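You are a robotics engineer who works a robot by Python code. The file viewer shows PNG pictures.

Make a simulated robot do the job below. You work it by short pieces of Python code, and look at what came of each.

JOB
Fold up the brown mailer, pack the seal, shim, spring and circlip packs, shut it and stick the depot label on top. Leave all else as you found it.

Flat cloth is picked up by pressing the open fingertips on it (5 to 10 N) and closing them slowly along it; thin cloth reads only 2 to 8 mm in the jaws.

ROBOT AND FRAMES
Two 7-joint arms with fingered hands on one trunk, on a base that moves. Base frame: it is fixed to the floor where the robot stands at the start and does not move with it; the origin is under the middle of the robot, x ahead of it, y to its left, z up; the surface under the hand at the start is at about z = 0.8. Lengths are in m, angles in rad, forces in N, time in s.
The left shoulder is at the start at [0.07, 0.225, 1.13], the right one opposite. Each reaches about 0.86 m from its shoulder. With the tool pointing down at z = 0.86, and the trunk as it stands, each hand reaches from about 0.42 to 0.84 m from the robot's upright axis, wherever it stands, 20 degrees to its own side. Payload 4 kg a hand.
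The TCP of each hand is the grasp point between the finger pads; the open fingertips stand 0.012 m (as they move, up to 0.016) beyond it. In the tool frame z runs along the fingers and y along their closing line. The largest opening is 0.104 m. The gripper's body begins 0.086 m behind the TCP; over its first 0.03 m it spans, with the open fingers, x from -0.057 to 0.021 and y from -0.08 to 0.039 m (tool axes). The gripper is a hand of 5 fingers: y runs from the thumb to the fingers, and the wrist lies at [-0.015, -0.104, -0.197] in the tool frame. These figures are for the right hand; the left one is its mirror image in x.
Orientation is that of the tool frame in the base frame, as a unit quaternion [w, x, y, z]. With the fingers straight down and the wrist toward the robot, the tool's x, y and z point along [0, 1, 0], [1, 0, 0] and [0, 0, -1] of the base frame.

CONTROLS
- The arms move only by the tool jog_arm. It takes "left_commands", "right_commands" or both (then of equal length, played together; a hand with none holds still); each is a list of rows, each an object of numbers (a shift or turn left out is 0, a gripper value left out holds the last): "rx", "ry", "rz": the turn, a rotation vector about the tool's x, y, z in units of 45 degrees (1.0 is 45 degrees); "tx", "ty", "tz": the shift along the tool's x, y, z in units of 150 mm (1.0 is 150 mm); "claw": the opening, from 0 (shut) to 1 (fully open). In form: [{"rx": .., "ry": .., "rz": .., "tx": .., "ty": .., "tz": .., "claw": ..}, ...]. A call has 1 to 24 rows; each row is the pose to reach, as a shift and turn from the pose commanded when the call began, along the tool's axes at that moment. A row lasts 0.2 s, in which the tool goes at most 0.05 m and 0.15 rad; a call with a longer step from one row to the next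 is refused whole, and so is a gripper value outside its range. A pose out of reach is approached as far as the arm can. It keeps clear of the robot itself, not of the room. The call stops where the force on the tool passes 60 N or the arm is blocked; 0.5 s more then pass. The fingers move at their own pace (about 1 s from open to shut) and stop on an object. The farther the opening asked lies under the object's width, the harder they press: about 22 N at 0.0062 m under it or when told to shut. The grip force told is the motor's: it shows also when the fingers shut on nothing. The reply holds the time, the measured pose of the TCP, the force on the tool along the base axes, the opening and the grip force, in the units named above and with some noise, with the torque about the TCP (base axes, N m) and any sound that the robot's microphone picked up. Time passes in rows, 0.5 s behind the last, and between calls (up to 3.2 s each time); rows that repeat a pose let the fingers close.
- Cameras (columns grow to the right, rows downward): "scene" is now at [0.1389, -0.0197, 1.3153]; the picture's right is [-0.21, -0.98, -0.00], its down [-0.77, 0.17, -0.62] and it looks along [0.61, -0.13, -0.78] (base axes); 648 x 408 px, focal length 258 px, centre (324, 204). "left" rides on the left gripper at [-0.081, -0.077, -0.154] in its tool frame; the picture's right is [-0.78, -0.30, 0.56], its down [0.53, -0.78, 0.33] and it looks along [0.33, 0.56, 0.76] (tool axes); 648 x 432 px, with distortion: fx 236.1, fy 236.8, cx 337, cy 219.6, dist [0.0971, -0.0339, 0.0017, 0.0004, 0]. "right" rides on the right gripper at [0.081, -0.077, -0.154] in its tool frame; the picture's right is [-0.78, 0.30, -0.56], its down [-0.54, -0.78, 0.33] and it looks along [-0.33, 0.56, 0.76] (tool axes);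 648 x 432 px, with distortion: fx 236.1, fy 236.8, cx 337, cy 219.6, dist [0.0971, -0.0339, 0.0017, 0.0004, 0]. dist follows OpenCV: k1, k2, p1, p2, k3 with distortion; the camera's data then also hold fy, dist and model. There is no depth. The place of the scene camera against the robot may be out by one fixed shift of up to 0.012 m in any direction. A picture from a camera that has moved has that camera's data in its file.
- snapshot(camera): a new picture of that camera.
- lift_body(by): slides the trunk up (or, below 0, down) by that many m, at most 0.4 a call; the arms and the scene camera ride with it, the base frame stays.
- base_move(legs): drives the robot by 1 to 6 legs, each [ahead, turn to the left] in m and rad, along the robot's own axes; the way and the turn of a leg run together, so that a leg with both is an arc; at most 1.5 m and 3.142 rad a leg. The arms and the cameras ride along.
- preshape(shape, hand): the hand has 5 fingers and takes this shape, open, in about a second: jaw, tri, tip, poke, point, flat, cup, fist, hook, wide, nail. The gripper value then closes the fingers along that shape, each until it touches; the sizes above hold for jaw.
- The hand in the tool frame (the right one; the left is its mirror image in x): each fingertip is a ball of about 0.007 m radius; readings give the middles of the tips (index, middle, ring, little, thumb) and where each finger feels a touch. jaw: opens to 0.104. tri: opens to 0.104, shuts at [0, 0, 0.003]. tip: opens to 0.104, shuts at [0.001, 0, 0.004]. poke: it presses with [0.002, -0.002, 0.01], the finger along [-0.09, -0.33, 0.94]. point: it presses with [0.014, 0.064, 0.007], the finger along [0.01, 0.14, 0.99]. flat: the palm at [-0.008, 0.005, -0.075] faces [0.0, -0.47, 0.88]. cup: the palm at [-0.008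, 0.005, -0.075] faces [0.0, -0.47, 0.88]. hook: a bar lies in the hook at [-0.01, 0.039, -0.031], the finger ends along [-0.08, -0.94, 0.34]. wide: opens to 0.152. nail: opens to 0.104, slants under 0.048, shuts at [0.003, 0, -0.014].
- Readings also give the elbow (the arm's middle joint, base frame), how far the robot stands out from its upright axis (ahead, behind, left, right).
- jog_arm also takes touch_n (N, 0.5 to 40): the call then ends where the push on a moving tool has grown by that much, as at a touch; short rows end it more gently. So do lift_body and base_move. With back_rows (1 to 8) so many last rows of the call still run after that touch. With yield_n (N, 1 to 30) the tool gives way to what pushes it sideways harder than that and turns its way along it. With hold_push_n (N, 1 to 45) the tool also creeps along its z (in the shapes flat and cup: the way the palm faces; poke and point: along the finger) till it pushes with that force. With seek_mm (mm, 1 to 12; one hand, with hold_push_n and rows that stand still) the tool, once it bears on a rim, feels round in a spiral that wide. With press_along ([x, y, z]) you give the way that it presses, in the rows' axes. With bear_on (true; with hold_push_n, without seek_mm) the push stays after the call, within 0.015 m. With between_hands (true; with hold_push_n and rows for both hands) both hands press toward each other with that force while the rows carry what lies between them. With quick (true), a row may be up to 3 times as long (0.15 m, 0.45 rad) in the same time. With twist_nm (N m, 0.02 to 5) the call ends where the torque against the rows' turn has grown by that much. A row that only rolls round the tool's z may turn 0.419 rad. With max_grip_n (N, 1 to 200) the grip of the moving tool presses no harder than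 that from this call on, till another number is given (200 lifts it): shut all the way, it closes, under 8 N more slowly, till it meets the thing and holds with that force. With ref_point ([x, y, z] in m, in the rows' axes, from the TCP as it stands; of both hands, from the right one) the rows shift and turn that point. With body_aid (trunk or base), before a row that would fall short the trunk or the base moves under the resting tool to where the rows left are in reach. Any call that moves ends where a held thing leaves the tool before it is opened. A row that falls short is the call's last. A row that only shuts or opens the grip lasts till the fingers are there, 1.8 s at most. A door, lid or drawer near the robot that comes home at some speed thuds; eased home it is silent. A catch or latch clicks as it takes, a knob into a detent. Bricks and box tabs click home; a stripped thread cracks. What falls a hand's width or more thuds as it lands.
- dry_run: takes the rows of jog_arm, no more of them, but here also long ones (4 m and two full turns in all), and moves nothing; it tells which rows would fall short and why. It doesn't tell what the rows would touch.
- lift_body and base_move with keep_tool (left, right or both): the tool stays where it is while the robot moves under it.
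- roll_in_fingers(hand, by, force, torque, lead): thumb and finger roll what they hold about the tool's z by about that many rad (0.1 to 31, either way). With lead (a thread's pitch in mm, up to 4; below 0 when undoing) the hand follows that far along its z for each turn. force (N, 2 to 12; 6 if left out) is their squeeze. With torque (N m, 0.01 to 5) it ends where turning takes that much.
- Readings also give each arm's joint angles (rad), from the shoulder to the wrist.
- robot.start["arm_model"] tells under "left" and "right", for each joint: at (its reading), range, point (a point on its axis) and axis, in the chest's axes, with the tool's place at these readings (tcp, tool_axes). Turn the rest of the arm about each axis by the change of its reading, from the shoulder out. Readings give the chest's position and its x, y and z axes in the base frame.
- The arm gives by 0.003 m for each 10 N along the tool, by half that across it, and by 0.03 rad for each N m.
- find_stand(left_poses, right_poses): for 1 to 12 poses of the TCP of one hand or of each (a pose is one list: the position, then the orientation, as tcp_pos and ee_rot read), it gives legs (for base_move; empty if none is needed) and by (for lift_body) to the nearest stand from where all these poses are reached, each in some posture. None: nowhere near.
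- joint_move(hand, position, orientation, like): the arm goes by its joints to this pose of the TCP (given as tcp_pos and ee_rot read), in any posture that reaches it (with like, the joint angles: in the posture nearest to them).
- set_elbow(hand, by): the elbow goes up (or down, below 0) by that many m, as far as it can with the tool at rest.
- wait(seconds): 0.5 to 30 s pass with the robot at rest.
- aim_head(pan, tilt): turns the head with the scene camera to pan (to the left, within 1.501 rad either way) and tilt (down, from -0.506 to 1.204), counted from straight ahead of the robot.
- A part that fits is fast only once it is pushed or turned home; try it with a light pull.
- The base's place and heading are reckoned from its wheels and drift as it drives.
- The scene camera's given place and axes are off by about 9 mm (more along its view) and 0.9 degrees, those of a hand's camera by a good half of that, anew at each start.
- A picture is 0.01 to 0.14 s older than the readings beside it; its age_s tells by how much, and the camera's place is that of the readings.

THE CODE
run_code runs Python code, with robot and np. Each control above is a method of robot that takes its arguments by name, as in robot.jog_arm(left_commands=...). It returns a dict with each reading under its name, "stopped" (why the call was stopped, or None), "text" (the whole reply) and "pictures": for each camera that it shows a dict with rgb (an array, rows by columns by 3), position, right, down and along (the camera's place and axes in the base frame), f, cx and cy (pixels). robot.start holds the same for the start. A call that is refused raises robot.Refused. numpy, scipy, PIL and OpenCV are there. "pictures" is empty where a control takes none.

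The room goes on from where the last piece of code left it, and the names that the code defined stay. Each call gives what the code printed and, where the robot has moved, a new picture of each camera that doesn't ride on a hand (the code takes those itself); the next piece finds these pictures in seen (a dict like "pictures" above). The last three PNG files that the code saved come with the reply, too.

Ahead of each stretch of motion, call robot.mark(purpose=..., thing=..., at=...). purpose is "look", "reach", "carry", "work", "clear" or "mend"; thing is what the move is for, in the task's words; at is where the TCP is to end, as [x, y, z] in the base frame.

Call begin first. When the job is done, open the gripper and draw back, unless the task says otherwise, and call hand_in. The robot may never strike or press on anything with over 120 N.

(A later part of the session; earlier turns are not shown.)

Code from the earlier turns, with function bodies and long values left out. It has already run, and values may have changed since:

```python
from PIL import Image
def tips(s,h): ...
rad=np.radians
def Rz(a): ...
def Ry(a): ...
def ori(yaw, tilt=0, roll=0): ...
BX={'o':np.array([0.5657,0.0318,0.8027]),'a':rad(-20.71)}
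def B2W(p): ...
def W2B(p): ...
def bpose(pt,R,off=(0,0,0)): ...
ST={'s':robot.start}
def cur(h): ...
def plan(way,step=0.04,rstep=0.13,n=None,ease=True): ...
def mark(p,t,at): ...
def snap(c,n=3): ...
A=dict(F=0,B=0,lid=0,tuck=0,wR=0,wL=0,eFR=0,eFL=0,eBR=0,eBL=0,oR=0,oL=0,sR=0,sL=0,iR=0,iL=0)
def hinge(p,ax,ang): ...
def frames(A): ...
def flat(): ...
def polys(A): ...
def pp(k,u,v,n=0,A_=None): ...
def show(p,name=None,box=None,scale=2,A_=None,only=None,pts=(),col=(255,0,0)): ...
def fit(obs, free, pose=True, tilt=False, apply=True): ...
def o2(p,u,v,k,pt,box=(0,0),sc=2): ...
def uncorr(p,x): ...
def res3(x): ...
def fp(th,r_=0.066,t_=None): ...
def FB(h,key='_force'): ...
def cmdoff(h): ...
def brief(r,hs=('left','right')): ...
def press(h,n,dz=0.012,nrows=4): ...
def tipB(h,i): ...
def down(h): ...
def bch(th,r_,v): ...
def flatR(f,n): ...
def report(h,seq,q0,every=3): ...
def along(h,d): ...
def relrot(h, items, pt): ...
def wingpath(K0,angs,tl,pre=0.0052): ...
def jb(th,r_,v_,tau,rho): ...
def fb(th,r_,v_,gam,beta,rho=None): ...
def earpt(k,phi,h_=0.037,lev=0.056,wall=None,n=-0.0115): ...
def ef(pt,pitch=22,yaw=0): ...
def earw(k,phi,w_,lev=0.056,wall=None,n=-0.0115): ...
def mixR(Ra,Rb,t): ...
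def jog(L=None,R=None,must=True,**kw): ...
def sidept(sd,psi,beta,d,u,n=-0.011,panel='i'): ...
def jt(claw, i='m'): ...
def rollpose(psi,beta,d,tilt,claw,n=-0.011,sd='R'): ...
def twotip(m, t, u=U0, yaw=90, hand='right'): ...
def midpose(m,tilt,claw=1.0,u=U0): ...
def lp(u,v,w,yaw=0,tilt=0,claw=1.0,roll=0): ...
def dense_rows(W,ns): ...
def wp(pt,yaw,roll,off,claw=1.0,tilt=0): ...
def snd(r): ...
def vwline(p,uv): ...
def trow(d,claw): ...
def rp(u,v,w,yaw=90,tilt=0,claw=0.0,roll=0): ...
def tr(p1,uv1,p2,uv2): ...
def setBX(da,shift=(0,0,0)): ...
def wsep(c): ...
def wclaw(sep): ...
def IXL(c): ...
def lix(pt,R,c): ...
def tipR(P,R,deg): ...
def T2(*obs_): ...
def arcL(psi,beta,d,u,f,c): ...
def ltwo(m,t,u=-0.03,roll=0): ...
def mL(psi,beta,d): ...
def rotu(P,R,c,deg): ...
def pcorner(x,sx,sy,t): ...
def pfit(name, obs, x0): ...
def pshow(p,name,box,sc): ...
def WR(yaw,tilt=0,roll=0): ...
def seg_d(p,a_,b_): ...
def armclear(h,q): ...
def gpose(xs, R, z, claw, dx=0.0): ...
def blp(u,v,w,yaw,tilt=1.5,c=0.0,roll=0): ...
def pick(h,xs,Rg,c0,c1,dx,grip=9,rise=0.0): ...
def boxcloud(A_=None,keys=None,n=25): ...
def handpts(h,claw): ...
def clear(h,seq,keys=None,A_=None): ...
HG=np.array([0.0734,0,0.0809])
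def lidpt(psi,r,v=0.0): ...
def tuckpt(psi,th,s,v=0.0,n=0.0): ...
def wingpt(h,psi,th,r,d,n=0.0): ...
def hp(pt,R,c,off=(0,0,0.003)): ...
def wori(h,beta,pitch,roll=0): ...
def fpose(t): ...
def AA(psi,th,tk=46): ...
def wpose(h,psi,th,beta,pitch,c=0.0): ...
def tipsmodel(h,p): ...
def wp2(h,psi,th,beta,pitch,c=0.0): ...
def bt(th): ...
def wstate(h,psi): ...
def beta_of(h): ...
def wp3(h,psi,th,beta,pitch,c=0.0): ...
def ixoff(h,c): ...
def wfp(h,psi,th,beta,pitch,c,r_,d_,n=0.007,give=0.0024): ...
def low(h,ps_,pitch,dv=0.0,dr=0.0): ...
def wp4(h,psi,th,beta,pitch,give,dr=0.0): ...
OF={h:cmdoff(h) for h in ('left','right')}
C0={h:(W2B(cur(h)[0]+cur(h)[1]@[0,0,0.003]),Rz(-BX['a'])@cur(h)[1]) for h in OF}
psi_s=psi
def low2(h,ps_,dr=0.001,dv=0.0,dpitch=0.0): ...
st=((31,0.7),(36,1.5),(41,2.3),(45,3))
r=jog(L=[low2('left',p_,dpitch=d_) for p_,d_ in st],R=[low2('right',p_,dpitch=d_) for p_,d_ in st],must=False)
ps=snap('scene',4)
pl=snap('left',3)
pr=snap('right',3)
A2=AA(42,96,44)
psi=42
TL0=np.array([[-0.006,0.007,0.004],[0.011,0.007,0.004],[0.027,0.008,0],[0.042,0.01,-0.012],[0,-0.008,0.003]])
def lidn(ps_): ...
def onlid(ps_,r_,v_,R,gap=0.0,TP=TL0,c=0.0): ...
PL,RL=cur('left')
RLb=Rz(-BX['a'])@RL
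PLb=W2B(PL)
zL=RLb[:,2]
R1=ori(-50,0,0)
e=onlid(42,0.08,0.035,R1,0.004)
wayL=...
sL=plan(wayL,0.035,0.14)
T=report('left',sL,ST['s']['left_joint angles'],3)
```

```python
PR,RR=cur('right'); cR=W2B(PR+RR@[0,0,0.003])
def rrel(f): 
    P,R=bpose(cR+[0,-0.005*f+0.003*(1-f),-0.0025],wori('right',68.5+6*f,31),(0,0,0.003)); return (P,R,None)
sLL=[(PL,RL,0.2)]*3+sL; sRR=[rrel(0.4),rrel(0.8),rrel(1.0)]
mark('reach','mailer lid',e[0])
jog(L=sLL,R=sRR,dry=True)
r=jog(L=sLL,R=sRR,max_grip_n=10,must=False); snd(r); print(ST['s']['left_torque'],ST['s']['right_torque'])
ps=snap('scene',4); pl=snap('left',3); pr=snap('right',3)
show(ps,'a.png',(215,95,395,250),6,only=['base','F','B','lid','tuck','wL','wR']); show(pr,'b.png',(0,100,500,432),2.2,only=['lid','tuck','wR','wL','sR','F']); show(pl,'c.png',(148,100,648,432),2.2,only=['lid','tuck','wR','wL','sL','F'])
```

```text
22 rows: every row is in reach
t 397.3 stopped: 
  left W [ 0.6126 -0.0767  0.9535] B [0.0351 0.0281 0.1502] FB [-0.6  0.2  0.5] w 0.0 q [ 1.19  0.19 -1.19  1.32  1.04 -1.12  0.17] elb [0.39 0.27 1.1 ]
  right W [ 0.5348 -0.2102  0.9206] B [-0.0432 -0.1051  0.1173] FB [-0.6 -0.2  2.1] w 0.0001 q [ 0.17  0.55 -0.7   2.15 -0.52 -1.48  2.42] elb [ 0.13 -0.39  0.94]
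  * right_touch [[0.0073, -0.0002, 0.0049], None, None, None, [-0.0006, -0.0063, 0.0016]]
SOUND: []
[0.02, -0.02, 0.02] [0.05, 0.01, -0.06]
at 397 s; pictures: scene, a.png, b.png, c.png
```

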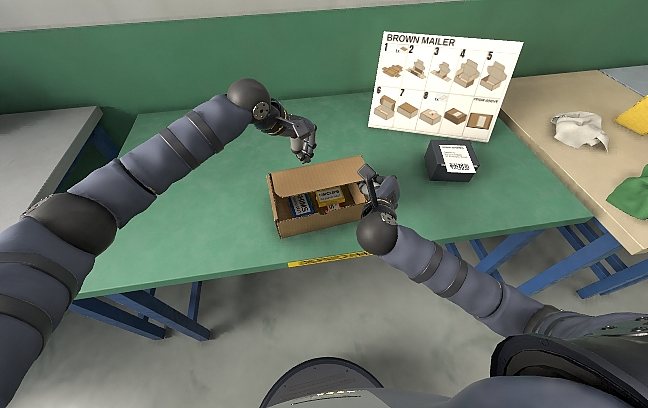

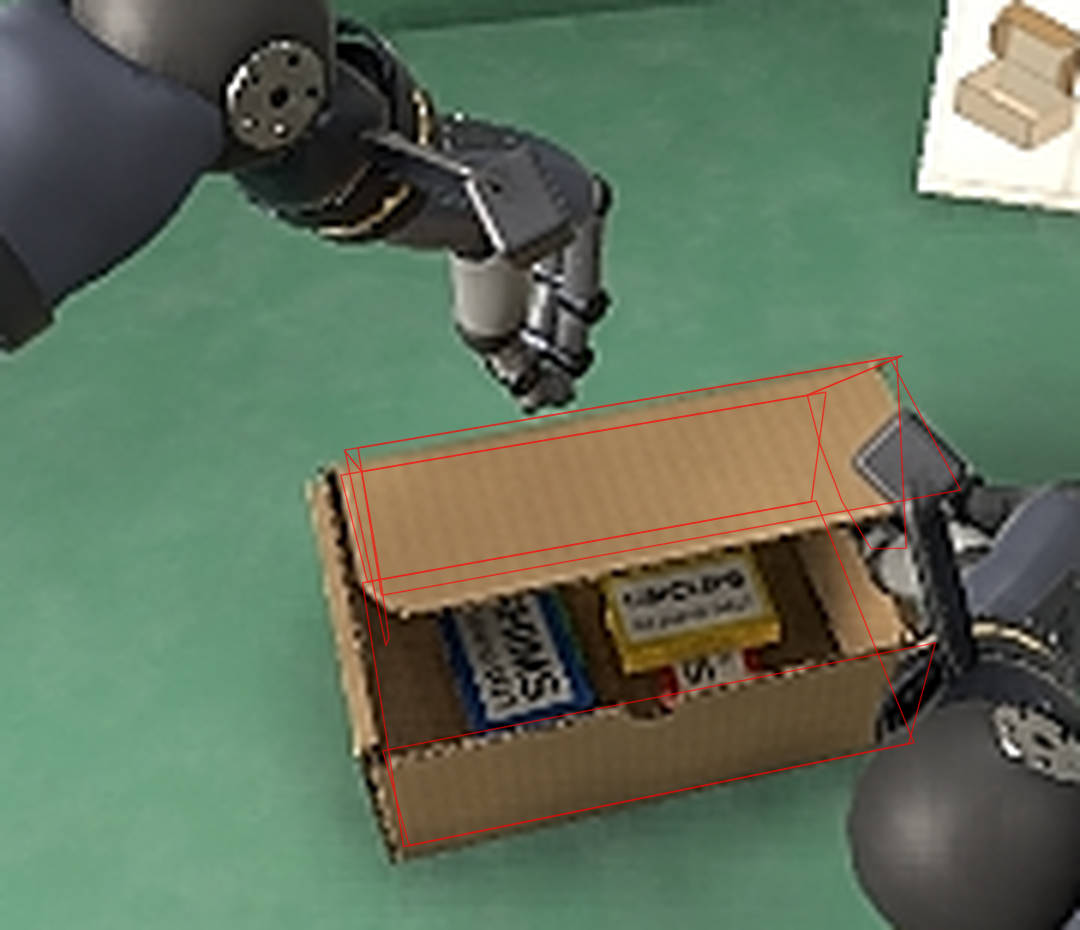

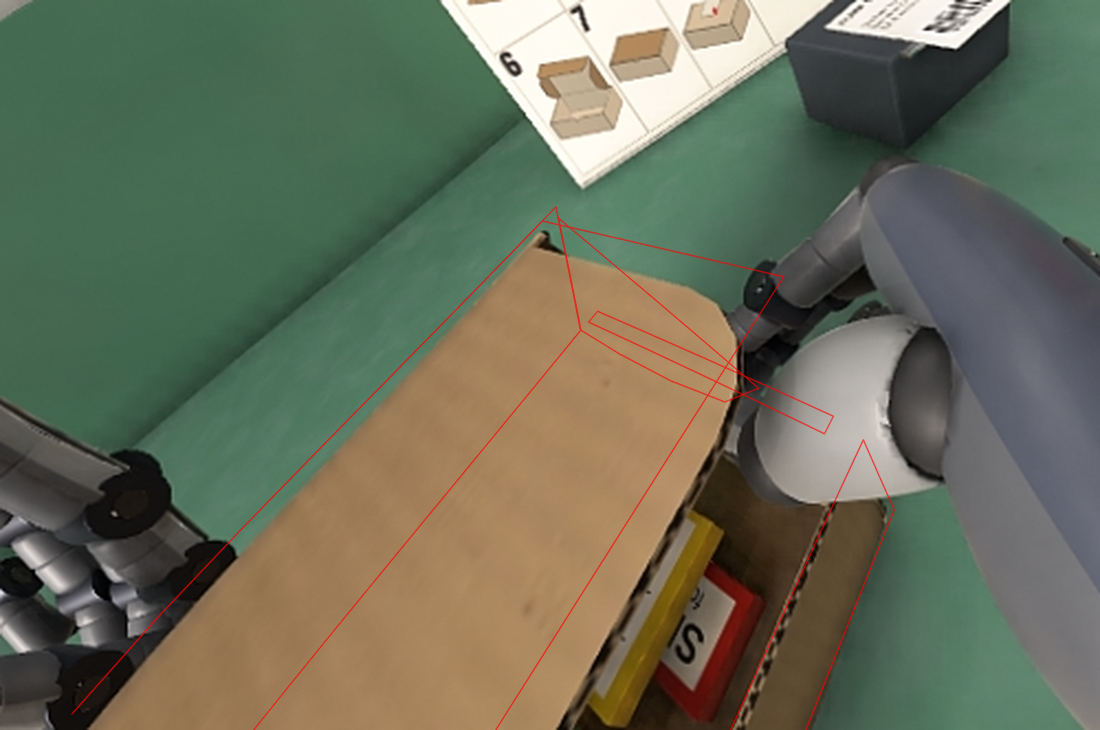

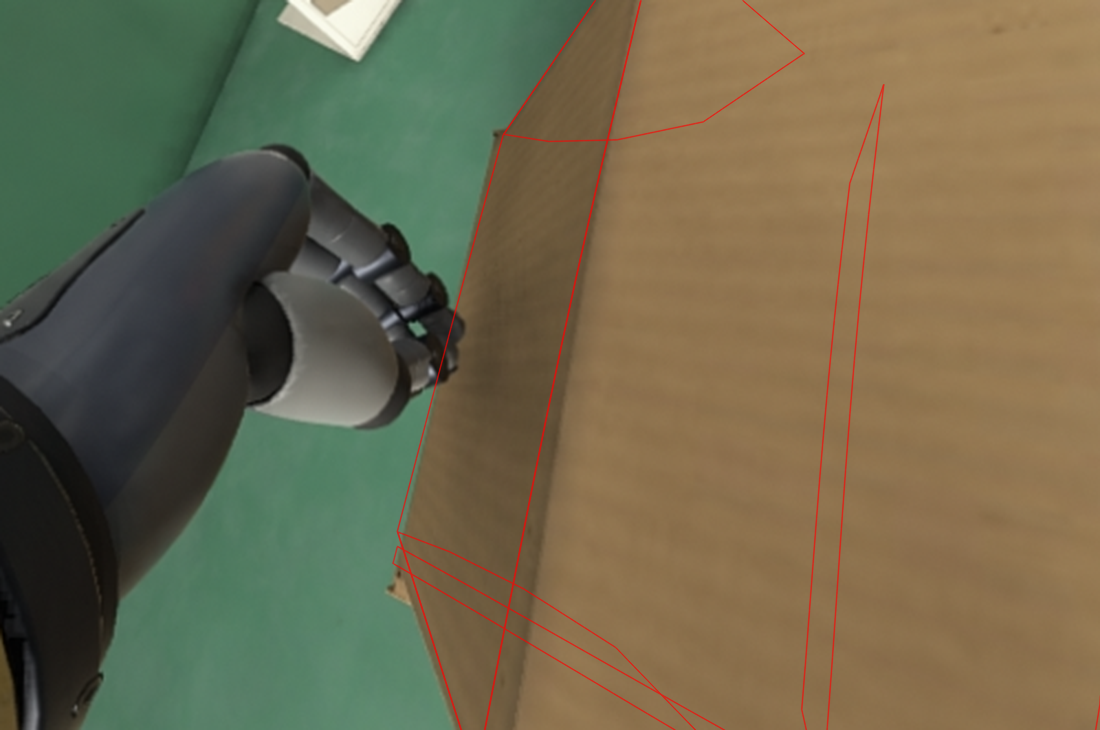

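```python
b=(215,95); s_=6
obs=[o2(ps,397,858,'base',(-0.078,0.1155),b,s_),o2(ps,884,364,'lid',(0.309,-0.106,-0.0015),b,s_),o2(ps,325,470,'lid',(0.309,0.106,-0.0015),b,s_),o2(ps,645,705,'F',(-0.159,0),b,s_),o2(ps,372,762,'F',(-0.159,0.1155),b,s_),
     o2(pr,545,233,'lid',(0.309,-0.106,-0.0015),(0,100),2.2),o2(pl,499,132,'lid',(0.159,-0.106,-0.0015),(148,100),2.2),o2(pl,400,570,'lid',(0.159,0.106,-0.0015),(148,100),2.2)]
x=fit(obs,['lid']); print(BX,np.degrees(BX['a'])); psi=A['B']+A['lid']-90; print(psi)
show(ps,'a.png',(215,95,395,250),6,only=['base','F','B','lid','tuck','sL']); show(pr,'b.png',(0,100,500,432),2.2,only=['lid','tuck','F']); show(pl,'c.png',None,1.6,only=['lid','tuck','sL','F'])
for h in ('left','right'): print(h,W2B(tips(ST['s'],h)).round(4).tolist())
print((W2B(tips(ST['s'],'left'))-HG)@lidn(psi))
```

```text
shift [-0.0046  0.0082  0.    ] yaw,pitch,roll [ 1.5 -0.   0. ] {'lid': np.float64(40.0)} res [-0.   0.7  0.2  0.4  0.1  0.3  1.4  0.3 -0.5  1.1 -0.2  0.1 -0.1  8.  -0.1 -4.2]
{'o': array([ 0.573 , -0.0967,  0.8033]), 'a': np.float64(0.0296427912563789)} 1.6984068319778098
43.203753217051
left [[0.0387, 0.0109, 0.1464], [0.0514, 0.0238, 0.1474], [0.0641, 0.0319, 0.149], [0.0778, 0.0402, 0.1615], [0.0378, 0.0213, 0.1482]]
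right [[-0.0341, -0.114, 0.1214], [-0.0444, -0.1164, 0.1066], [-0.0569, -0.114, 0.0952], [-0.0735, -0.1219, 0.0886], [-0.0417, -0.1008, 0.1158]]
[0.0195 0.0295 0.0399 0.0583 0.0202]
at 397 s; pictures: a.png, b.png, c.png
```

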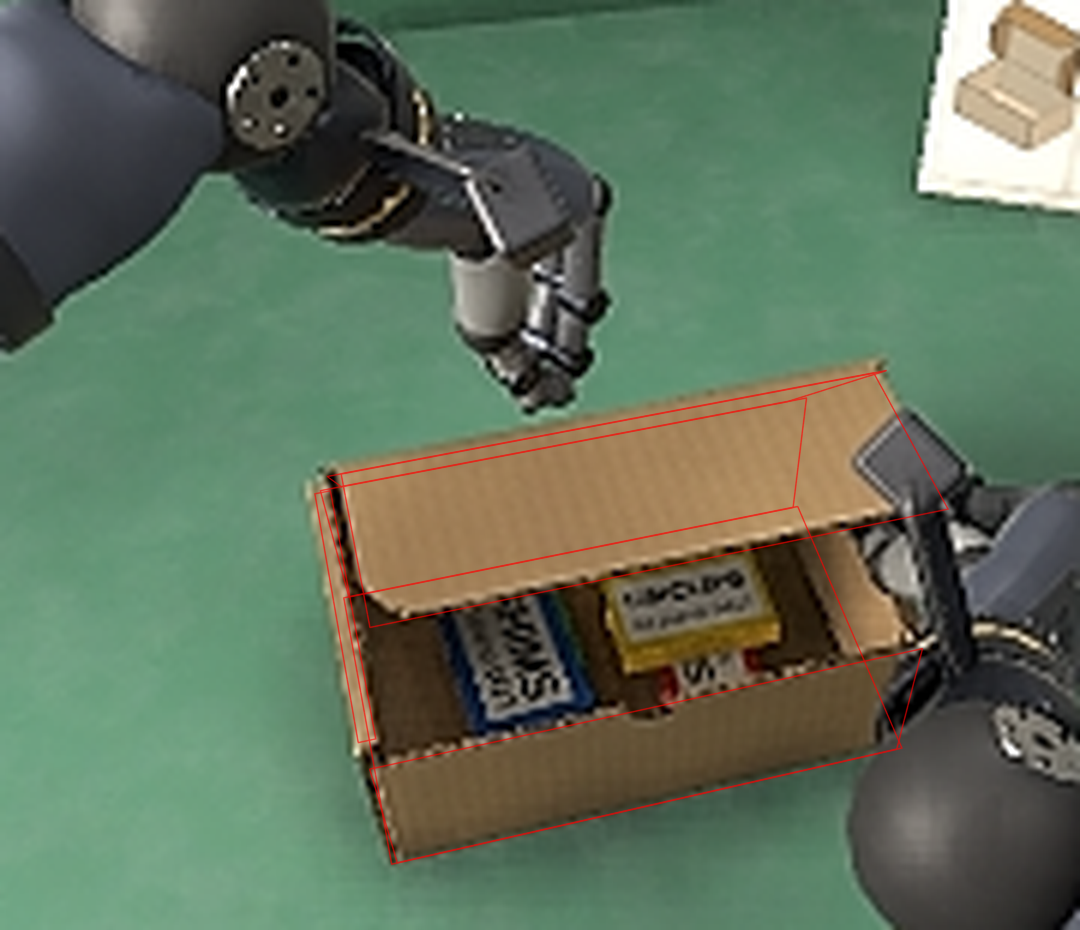

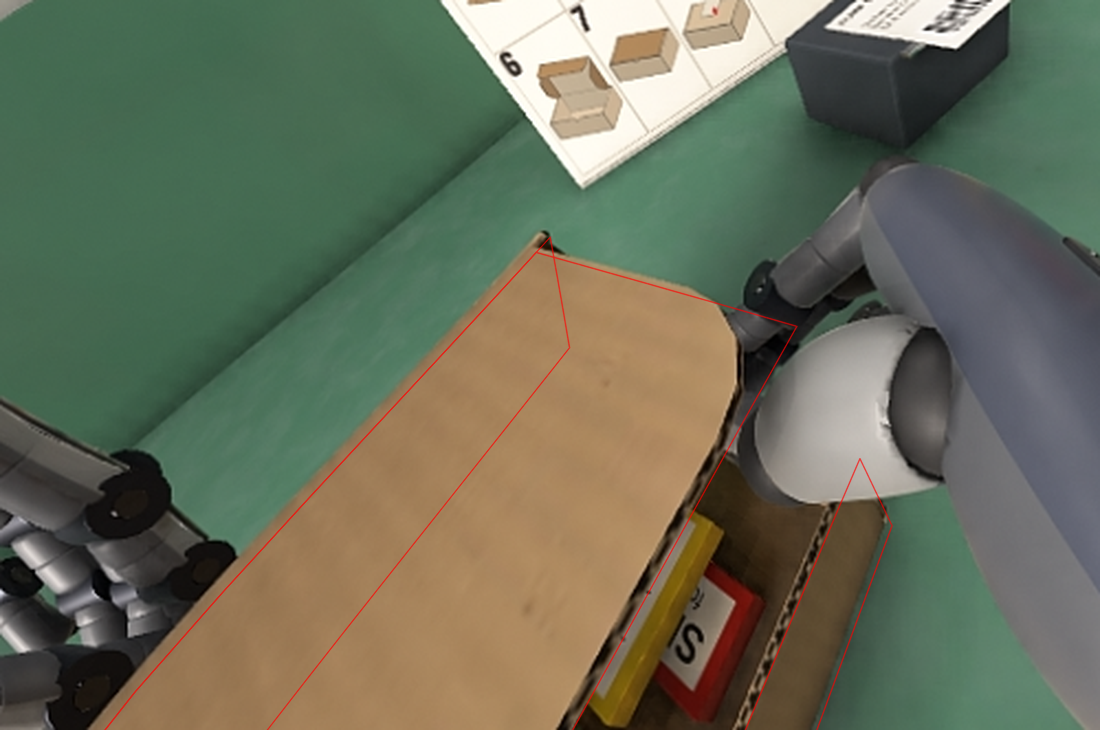

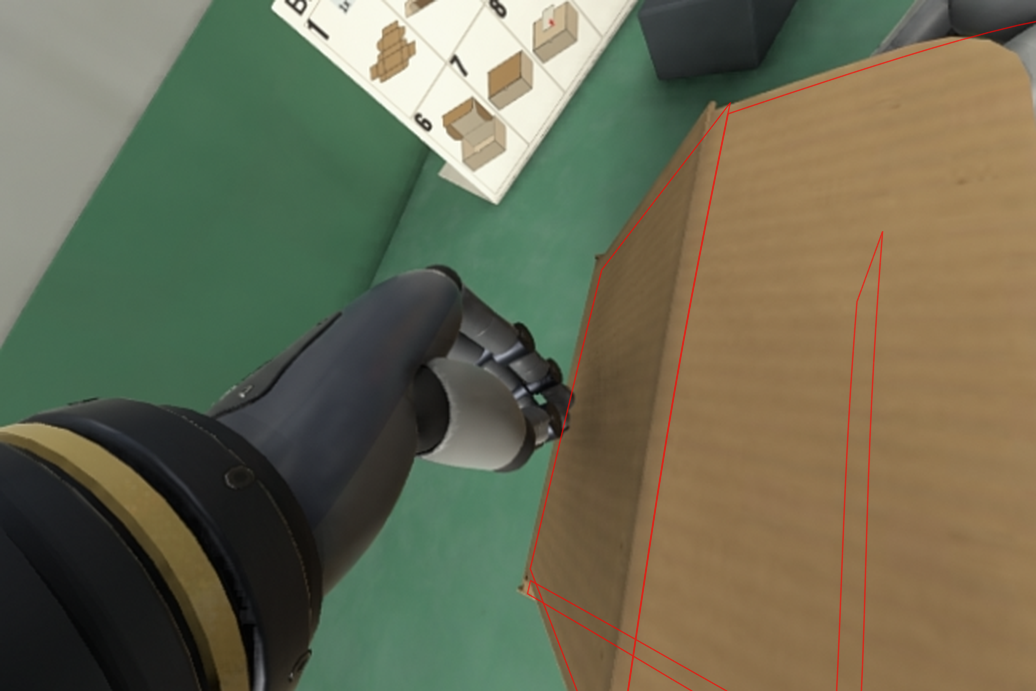

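```python
A['tuck']=45
TR=lambda c: np.array([[0.006,0.0073+0.052*c,0.004],[-0.011,0.0073+0.052*c,0.004],[-0.0275,0.008+0.052*c,0.0]])
R2=ori(15,60,0); C2=0.42
def ontuck(ps_,th,s,v_,R=R2,gap=0.0,c=C2):
    a_=rad(ps_+th); n=np.array([np.cos(a_),0,np.sin(a_)]); X=TR(c)@R.T; i=np.argmin(X@n)
    t=np.array([-np.sin(a_),0,np.cos(a_)]); P=tuckpt(ps_,th,s,v_)-X[1]; P=P+n*(0.0085+gap-(X[i]-X[1])@n)
    return (B2W(P),Rz(BX['a'])@R,c)
PR,RR=cur('right'); RRb=Rz(-BX['a'])@RR; PRb=W2B(PR); zR=RRb[:,2]
e2=ontuck(44,45,0.052,-0.005,gap=0.008); print(W2B(e2[0]))
wayR=[(PR,RR,0.25),hp(PRb-0.05*zR+[0,-0.006,0],RRb,0.25,(0,0,0)),hp((-0.14,-0.10,0.165),mixR(RRb,R2,0.4),0.35,(0,0,0)),hp((-0.145,-0.04,0.188),mixR(RRb,R2,0.85),C2,(0,0,0)),e2]
sR=plan(wayR,0.03,0.14); print(len(sR),clear('right',sR))
fo=[(44,55),(45,66),(46,77),(48,88),(50,98),(52,106),(55,110),(59,110),(63,110)]
fR=[ontuck(p_,t,0.054,-0.005) for p_,t in fo]
T=report('right',sR+fR,ST['s']['right_joint angles'],3)
for (p_,t),p in zip(fo,fR):
    X=W2B(p[0]+np.vstack([TR(C2),[0,-0.0295,0.003]])@p[1].T); print(p_,t,'tip',tuckpt(p_,t,0.076)[[0,2]].round(3),X[:,[0,2]].round(3).tolist())
```

```text
[-0.1028  0.001   0.183 ]
15 [0.008 0.021 0.029 0.035 0.033 0.021 0.01  0.011 0.013 0.015 0.015 0.019 0.018 0.019 0.019]
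0 [ 0.11  0.55 -0.64  2.2  -0.53 -1.47  2.38] err 0.000 m 0.31 [ 0.12 -0.38  0.94] 0.33
3 [-0.1   0.65 -0.61  2.41 -0.71 -1.4   2.24] err 0.000 m 0.10 [ 0.06 -0.41  0.95] 0.27
6 [-0.21  0.75 -0.69  2.44 -0.99 -1.23  2.12] err 0.000 m 0.08 [ 0.04 -0.44  0.97] 0.26
9 [-0.18  0.85 -0.77  2.44 -1.15 -1.08  1.96] err 0.000 m 0.07 [ 0.05 -0.46  0.99] 0.26
12 [-0.04  0.87 -0.87  2.4  -1.18 -0.89  1.7 ] err 0.000 m 0.11 [ 0.08 -0.46  1.  ] 0.27
15 [ 0.07  0.79 -0.91  2.27 -1.18 -0.78  1.63] err 0.000 m 0.25 [ 0.1  -0.44  0.98] 0.31
18 [ 0.04  0.76 -0.93  2.14 -1.35 -0.75  1.78] err 0.000 m 0.37 [ 0.09 -0.44  0.97] 0.34
21 [ 0.05  0.73 -0.95  2.02 -1.46 -0.74  1.91] err 0.000 m 0.49 [ 0.1  -0.43  0.96] 0.37
23 [ 0.05  0.71 -0.98  1.96 -1.54 -0.76  1.99] err 0.000 m 0.55 [ 0.1  -0.42  0.96] 0.39
44 55 tip [-0.106  0.177] [[-0.09, 0.189], [-0.085, 0.189], [-0.084, 0.191], [-0.117, 0.138]]
45 66 tip [-0.104  0.16 ] [[-0.091, 0.176], [-0.086, 0.176], [-0.085, 0.178], [-0.118, 0.125]]
46 77 tip [-0.098  0.144] [[-0.089, 0.163], [-0.084, 0.163], [-0.083, 0.165], [-0.116, 0.113]]
48 88 tip [-0.091  0.127] [[-0.086, 0.148], [-0.082, 0.148], [-0.08, 0.151], [-0.114, 0.098]]
50 98 tip [-0.082  0.113] [[-0.082, 0.136], [-0.077, 0.136], [-0.076, 0.139], [-0.109, 0.086]]
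52 106 tip [-0.073  0.103] [[-0.077, 0.126], [-0.073, 0.126], [-0.072, 0.129], [-0.105, 0.076]]
55 110 tip [-0.069  0.094] [[-0.077, 0.117], [-0.072, 0.117], [-0.071, 0.12], [-0.104, 0.067]]
59 110 tip [-0.07   0.084] [[-0.079, 0.107], [-0.075, 0.107], [-0.073, 0.11], [-0.107, 0.057]]
63 110 tip [-0.07   0.074] [[-0.081, 0.097], [-0.076, 0.097], [-0.075, 0.099], [-0.108, 0.046]]
at 397 s; pictures: none, as the robot has not moved
```

```python
eL=onlid(43,0.08,0.025,R1,0.002)
sRR=[(PR,RR,None)]*2+[(PR,RR,0.25)]*2+sR
sLL=[((cur('left')[0]+eL[0])/2,eL[1],None),(eL[0],eL[1],None)]
d=jog(L=sLL,R=sRR,dry=True)
assert 'every row' in d['text']
mark('reach','mailer tuck flap',e2[0])
r=jog(L=sLL,R=sRR,must=False); snd(r)
ps=snap('scene',4); pl=snap('left',3); pr=snap('right',3)
show(ps,'a.png',(215,95,395,250),6,only=['base','F','B','lid','tuck','sL','wR']); show(pr,'b.png',None,1.6,only=['lid','tuck','F','wL','wR']); show(pl,'c.png',None,1.6,only=['lid','tuck','sL','F'])
```

```text
19 rows: every row is in reach
t 402.3 stopped: 
  left W [ 0.6035 -0.0765  0.953 ] B [0.0311 0.0193 0.1497] FB [ 1.  -0.1  1.7] w 0.0 q [ 1.18  0.21 -1.21  1.4   0.97 -1.13  0.26] elb [0.39 0.27 1.1 ]
  right W [ 0.4706 -0.099   0.9874] B [-0.1024  0.0007  0.1841] FB [0.2 0.2 0.3] w 0.0431 q [ 0.28  0.87 -1.11  2.31 -1.09 -0.93  1.63] elb [ 0.14 -0.46  1.01]
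SOUND: []
at 402 s; pictures: scene, a.png, b.png, c.png
```

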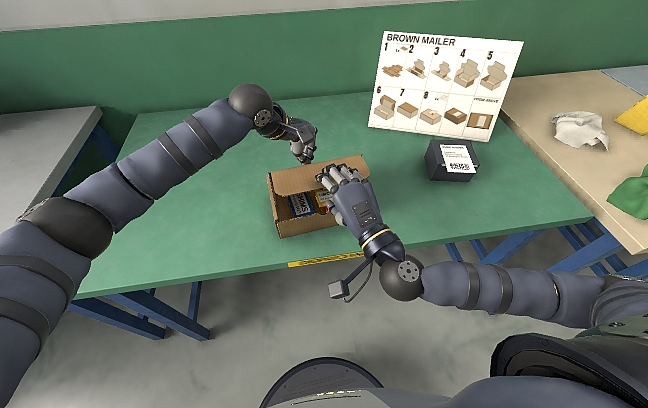

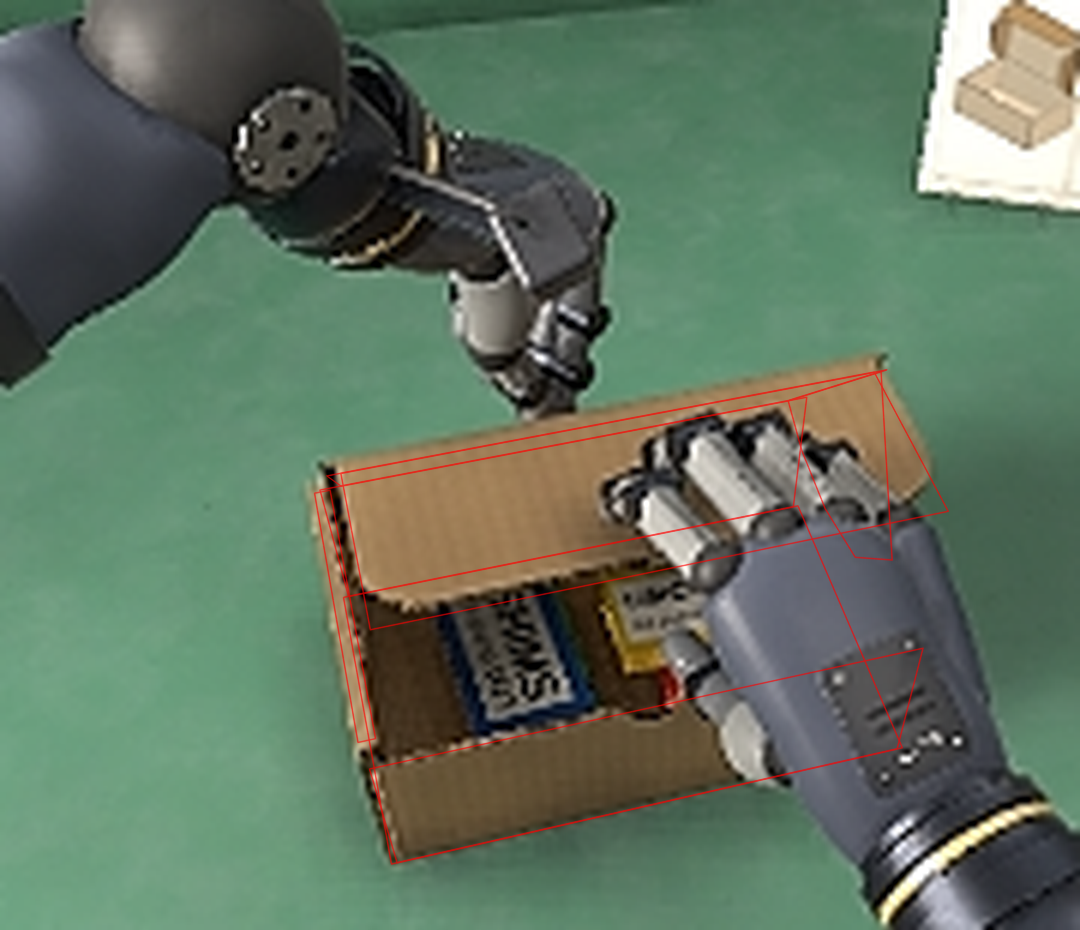

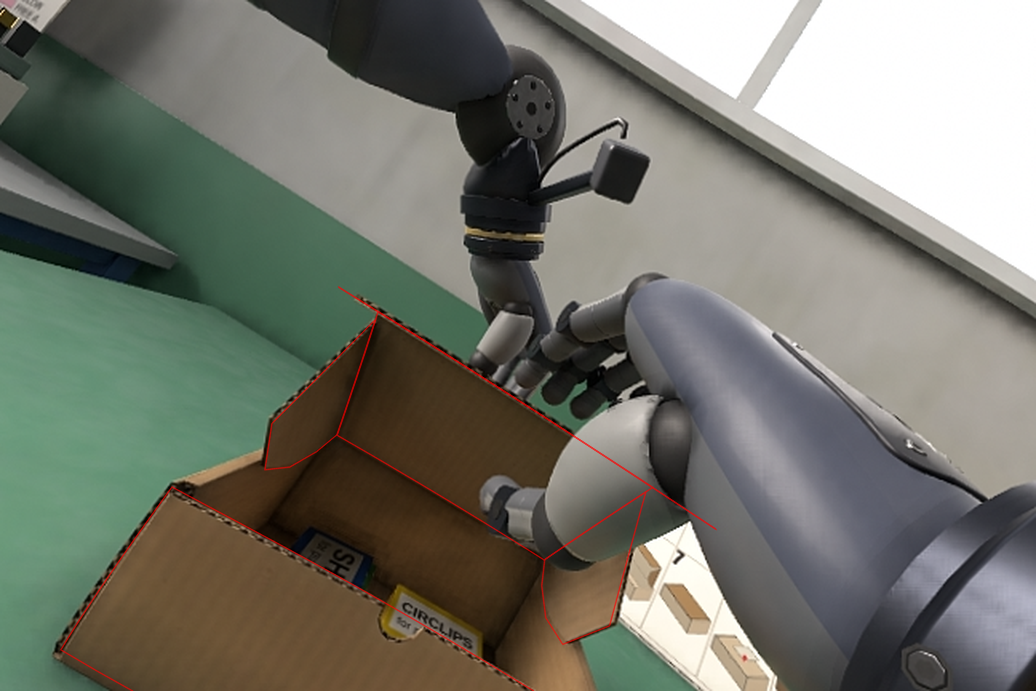

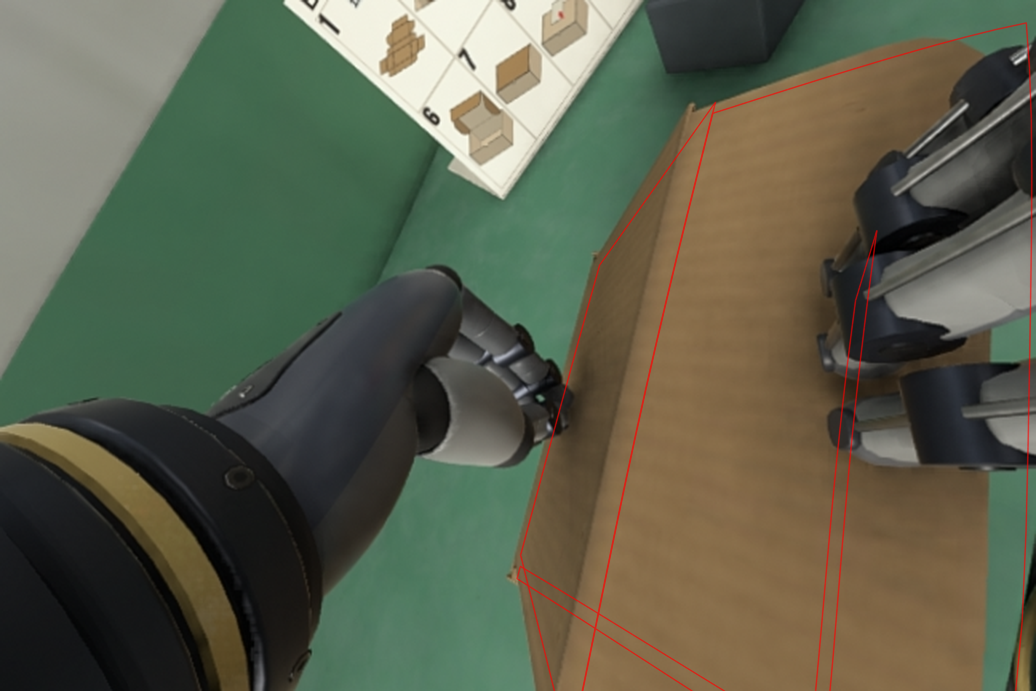

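```python
fo=[(43,47),(44,57),(45,68),(46,79),(48,90),(50,99),(52,106),(54,110)]
fR=[ontuck(p_,t,0.054,-0.005) for p_,t in fo]; fL=[onlid(p_,0.08,0.025,R1,0.0) for p_,t in fo]
fR=[(p[0],p[1],None) for p in fR]; fL=[(p[0],p[1],None) for p in fL]
mark('work','mailer tuck flap',ontuck(63,110,0.054,-0.005)[0])
r=jog(L=fL,R=fR,must=False); snd(r)
ps=snap('scene',4); pl=snap('left',3); pr=snap('right',3); A2=AA(54,90,110)
show(ps,'a.png',(215,95,395,250),6,A_=A2,only=['base','F','B','lid','tuck','sL']); show(pr,'b.png',(0,130,450,432),2.4,A_=A2,only=['lid','tuck','F','wL']); show(pl,'c.png',None,1.6,A_=A2,only=['lid','tuck','sL','F'])
```

```text
t 404.4 stopped: 
  left W [ 0.592  -0.077   0.9435] B [0.0196 0.0191 0.1402] FB [ 0.4 -0.8  0.8] w 0.0 q [ 1.15  0.22 -1.22  1.44  0.94 -1.13  0.3 ] elb [0.38 0.28 1.09]
  right W [ 0.4795 -0.0992  0.8977] B [-0.0935  0.0003  0.0944] FB [-2.5  0.6  0.1] w 0.0417 q [ 0.22  0.79 -1.16  2.03 -1.39 -0.89  1.92] elb [ 0.13 -0.45  0.98]
  * right_touch [None, [-0.016, 0.0268, 0.0123], None, None, None]
SOUND: []
at 404 s; pictures: scene, a.png, b.png, c.png
```

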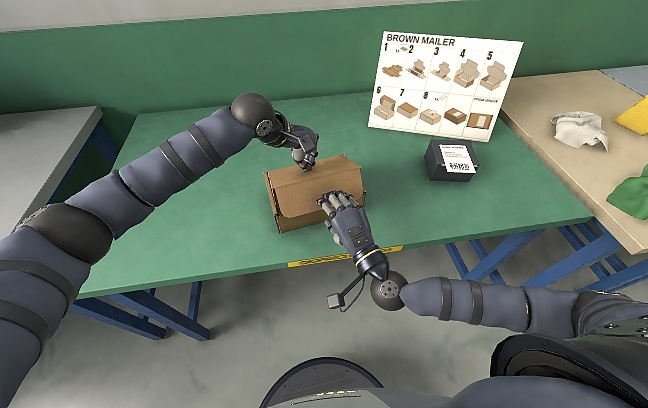

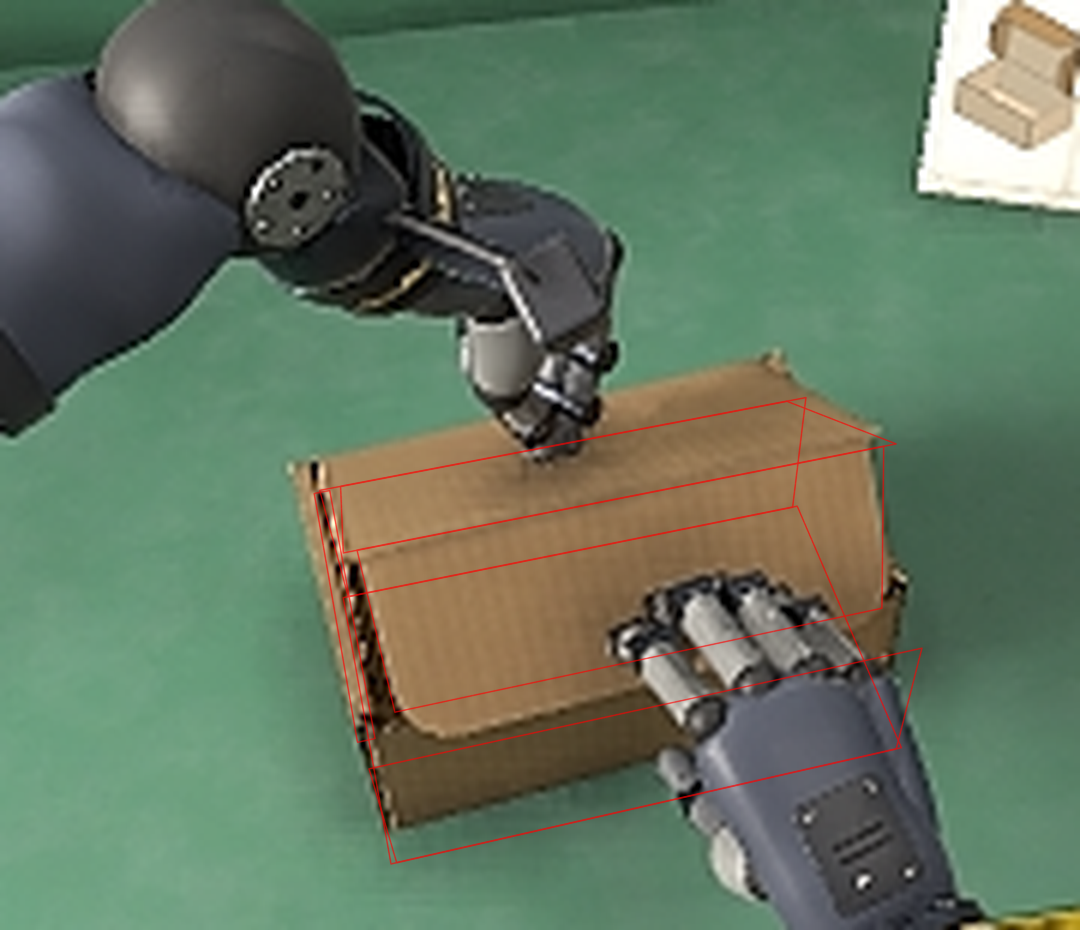

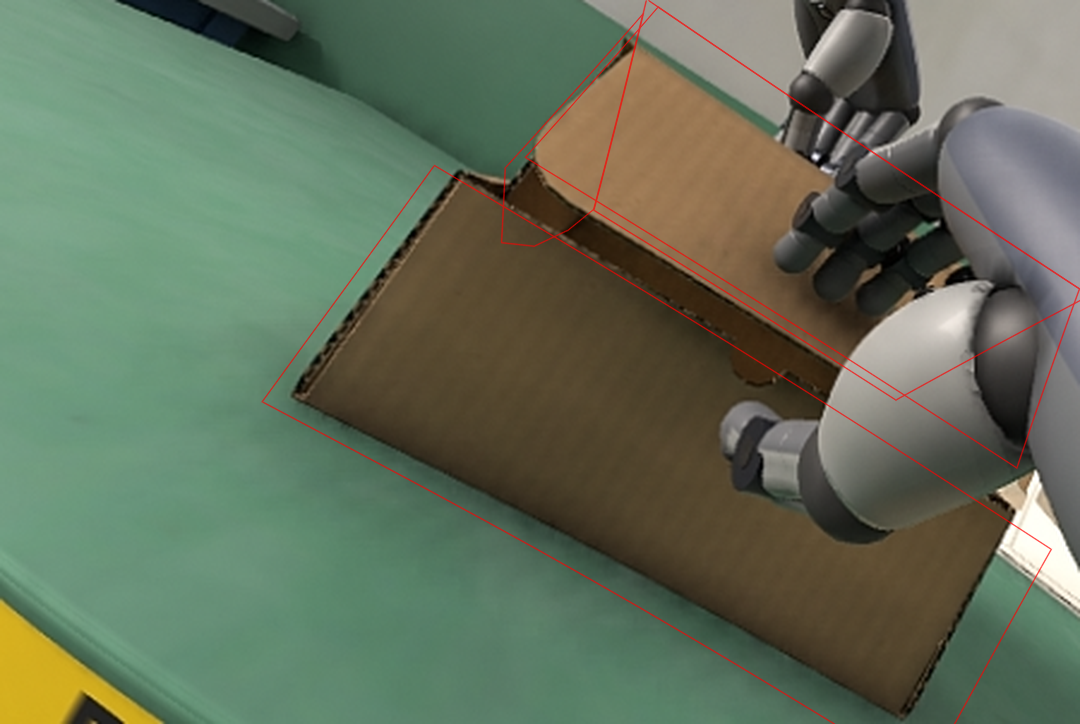

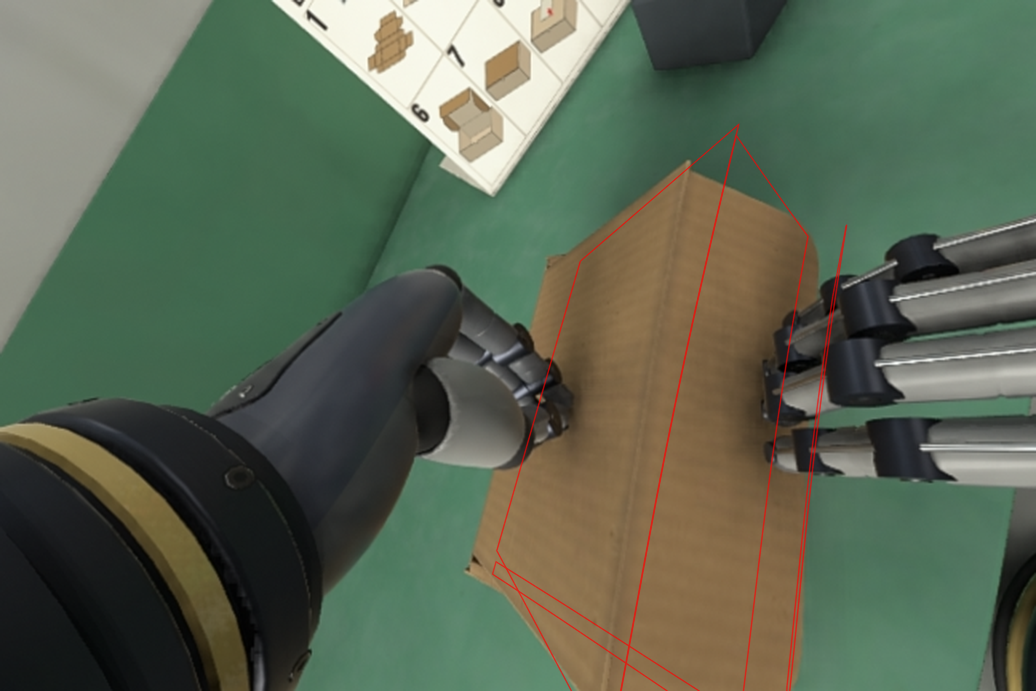

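```python
A.update(AA(55,90,92)); BX['o']=BX['o']+[0.02,0.005,0]
bR=(0,130)
obs=[o2(ps,392,826,'base',(-0.078,0.1155),b,s_),o2(ps,878,430,'lid',(0.309,-0.106,-0.0015),b,s_),o2(ps,341,557,'lid',(0.309,0.106,-0.0015),b,s_),o2(ps,364,738,'F',(-0.159,0.1155),b,s_),o2(ps,903,585,'F',(-0.159,-0.1155),b,s_),
     o2(pr,301,400,'base',(-0.079,0.1155),bR,2.4),o2(pr,902,714,'base',(-0.079,-0.1155),bR,2.4),o2(pr,463,175,'F',(-0.159,0.1155),bR,2.4),o2(pr,1012,508,'F',(-0.159,-0.1155),bR,2.4),o2(pr,626,38,'lid',(0.309,0.106,-0.0015),bR,2.4),
     o2(pl,688,161,'lid',(0.309,-0.106,-0.0015),(0,0),1.6)]
x=fit(obs,['lid','F']); print(BX,np.degrees(BX['a'])); psi=A['B']+A['lid']-90; print(psi)
ims=[]
for tk in (88,94):
    A['tuck']=tk; ims.append(np.hstack([show(pr,None,(150,130,450,330),2,only=['lid','tuck','F']),show(pl,None,(280,60,580,260),2,only=['lid','tuck','F'])]))
Image.fromarray(np.vstack(ims)).save('b.png')
show(ps,'a.png',(215,95,395,250),6,only=['base','F','B','lid','tuck','sL'])
for h in ('left','right'): print(h,W2B(tips(ST['s'],h)).round(4).tolist())
print((W2B(tips(ST['s'],'left'))-HG)@lidn(psi))
```

```text
shift [ 0.0016 -0.0006 -0.    ] yaw,pitch,roll [ 4.2  0.  -0. ] {'lid': np.float64(57.2), 'F': np.float64(87.0)} res [ 0.8  1.5 -0.7  0.   1.2  1.2  1.   0.3 -0.4  1.2  0.6 -2.6 -0.2 -3.6  0.2 -0.1 -0.4 -0.   2.2 -2.2  1.1 -0.1]
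{'o': array([ 0.5946, -0.0923,  0.8033]), 'a': np.float64(0.10298420037757403)} 5.900560038164571
60.49912882893375
left [[-0.0034, 0.0071, 0.1365], [0.0097, 0.0195, 0.136], [0.0234, 0.0276, 0.1396], [0.0371, 0.0354, 0.1524], [-0.0024, 0.0173, 0.138]]
right [[-0.0992, 0.0144, 0.1165], [-0.0961, -0.003, 0.1156], [-0.0954, -0.0194, 0.1191], [-0.1024, -0.0354, 0.1271], [-0.1266, 0.0028, 0.0684]]
[0.0106 0.0166 0.0265 0.0443 0.0124]
at 404 s; pictures: b.png, a.png
```

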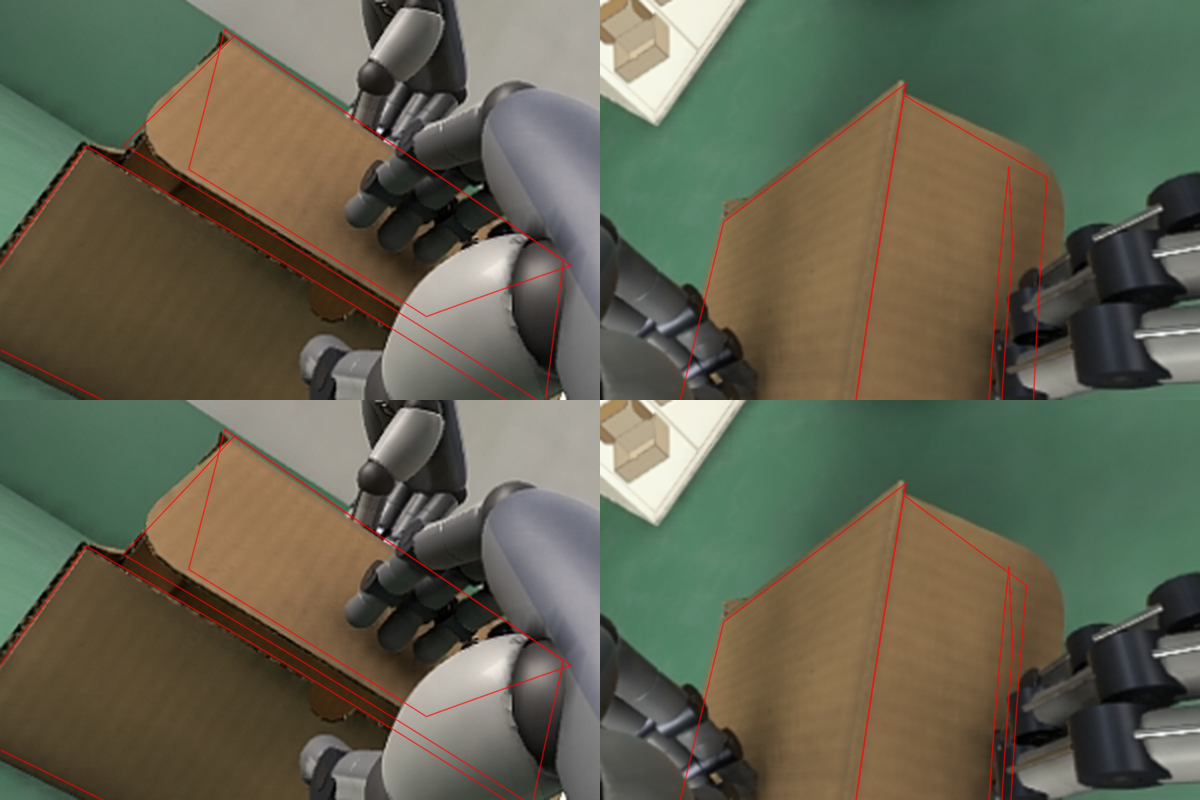

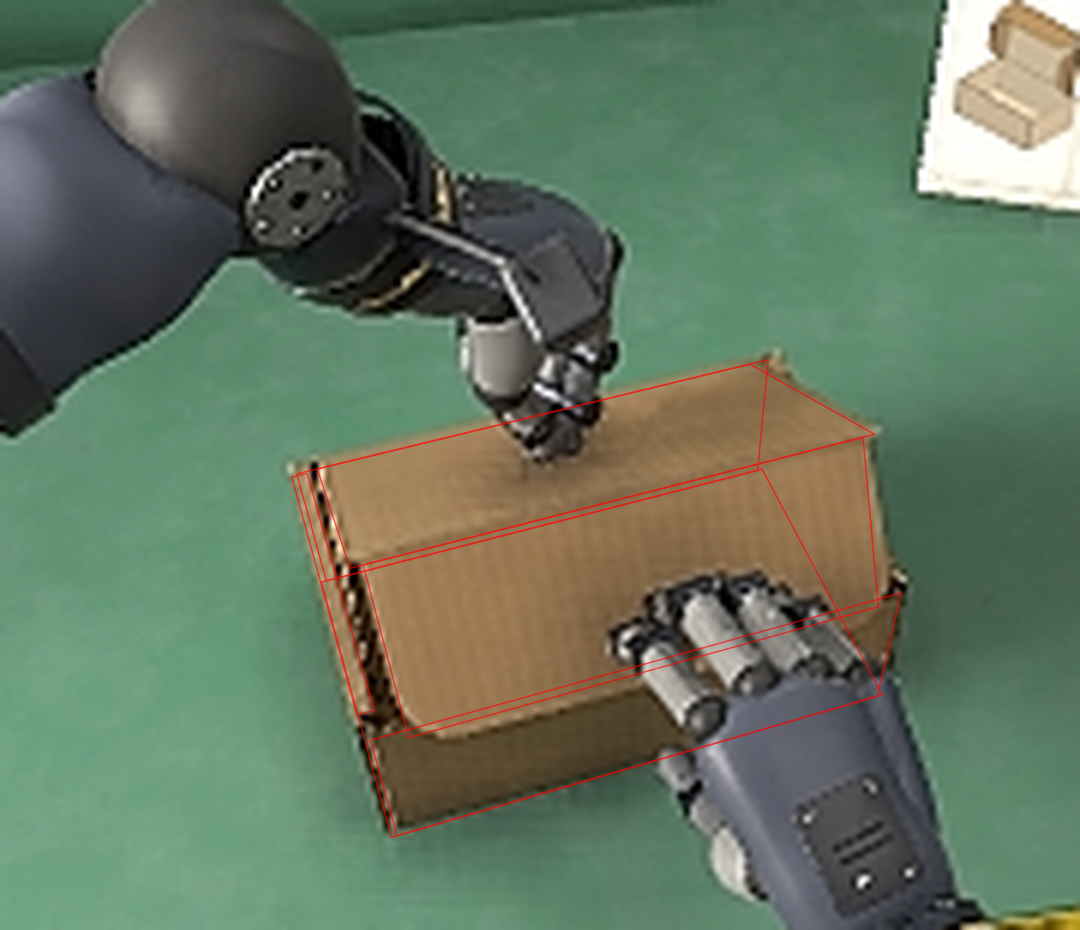

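```python
A['tuck']=84
s=[onlid(psi,r_,v_,R1,g) for r_,v_,g in ((0.08,0.004,0.005),(0.06,0.0,0.006),(0.038,-0.005,0.005),(0.024,-0.008,0.003))]
s=[(p[0],p[1],None) for p in s]
d=jog(L=s,dry=True); assert 'every row' in d['text']
mark('work','mailer lid',onlid(psi,0.022,-0.008,R1)[0])
r=jog(L=s,must=False)
P,R=cur('left'); dd=Rz(BX['a'])@np.array([-0.2,0,-0.98])
r=jog(L=[(P+dd*k,R) for k in (0.002,0.004,0.004,0.004,0.004)],hold_push_n=7,bear_on=True,press_along=(R.T@dd).tolist(),must=False)
print(W2B(tips(ST['s'],'left')).round(4),FB('right'))
ps=snap('scene',3); pl=snap('left',3); pr=snap('right',3)
show(pr,'b.png',(0,130,450,432),2.4,only=['lid','tuck','F']); show(pl,'c.png',None,1.6,only=['lid','tuck','sL','F','B'])
```

```text
4 rows: every row is in reach
t 405.6 stopped: 
  left W [ 0.6577 -0.1017  0.9094] B [ 0.0618 -0.0158  0.1061] FB [0.9 2.  4.8] w 0.0 q [ 1.17  0.02 -1.2   0.99  0.96 -0.99  0.15] elb [0.39 0.21 1.1 ]
  * right_touch [None, [-0.0149, 0.0275, 0.0124], None, None, None]
t 406.9 stopped: 
  left W [ 0.6579 -0.102   0.9091] B [ 0.062  -0.0162  0.1058] FB [1.1 1.9 6.5] w 0.0 q [ 1.17  0.02 -1.2   1.    0.96 -0.99  0.15] elb [0.39 0.21 1.1 ]
  * left_mean force [1.51, 1.98, 7.79]
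  * left_still pressing with 7
  * right_mean force [-1.74, 0.16, 0.7]
  * right_touch [None, [-0.0163, 0.027, 0.0113], None, None, None]
[[ 0.0596 -0.0238  0.1018]
 [ 0.0723 -0.0104  0.1025]
 [ 0.0854 -0.0022  0.105 ]
 [ 0.0985  0.0067  0.1176]
 [ 0.0616 -0.0144  0.1033]] [-2.377   0.3462  0.9   ]
at 407 s; pictures: scene, b.png, c.png
```

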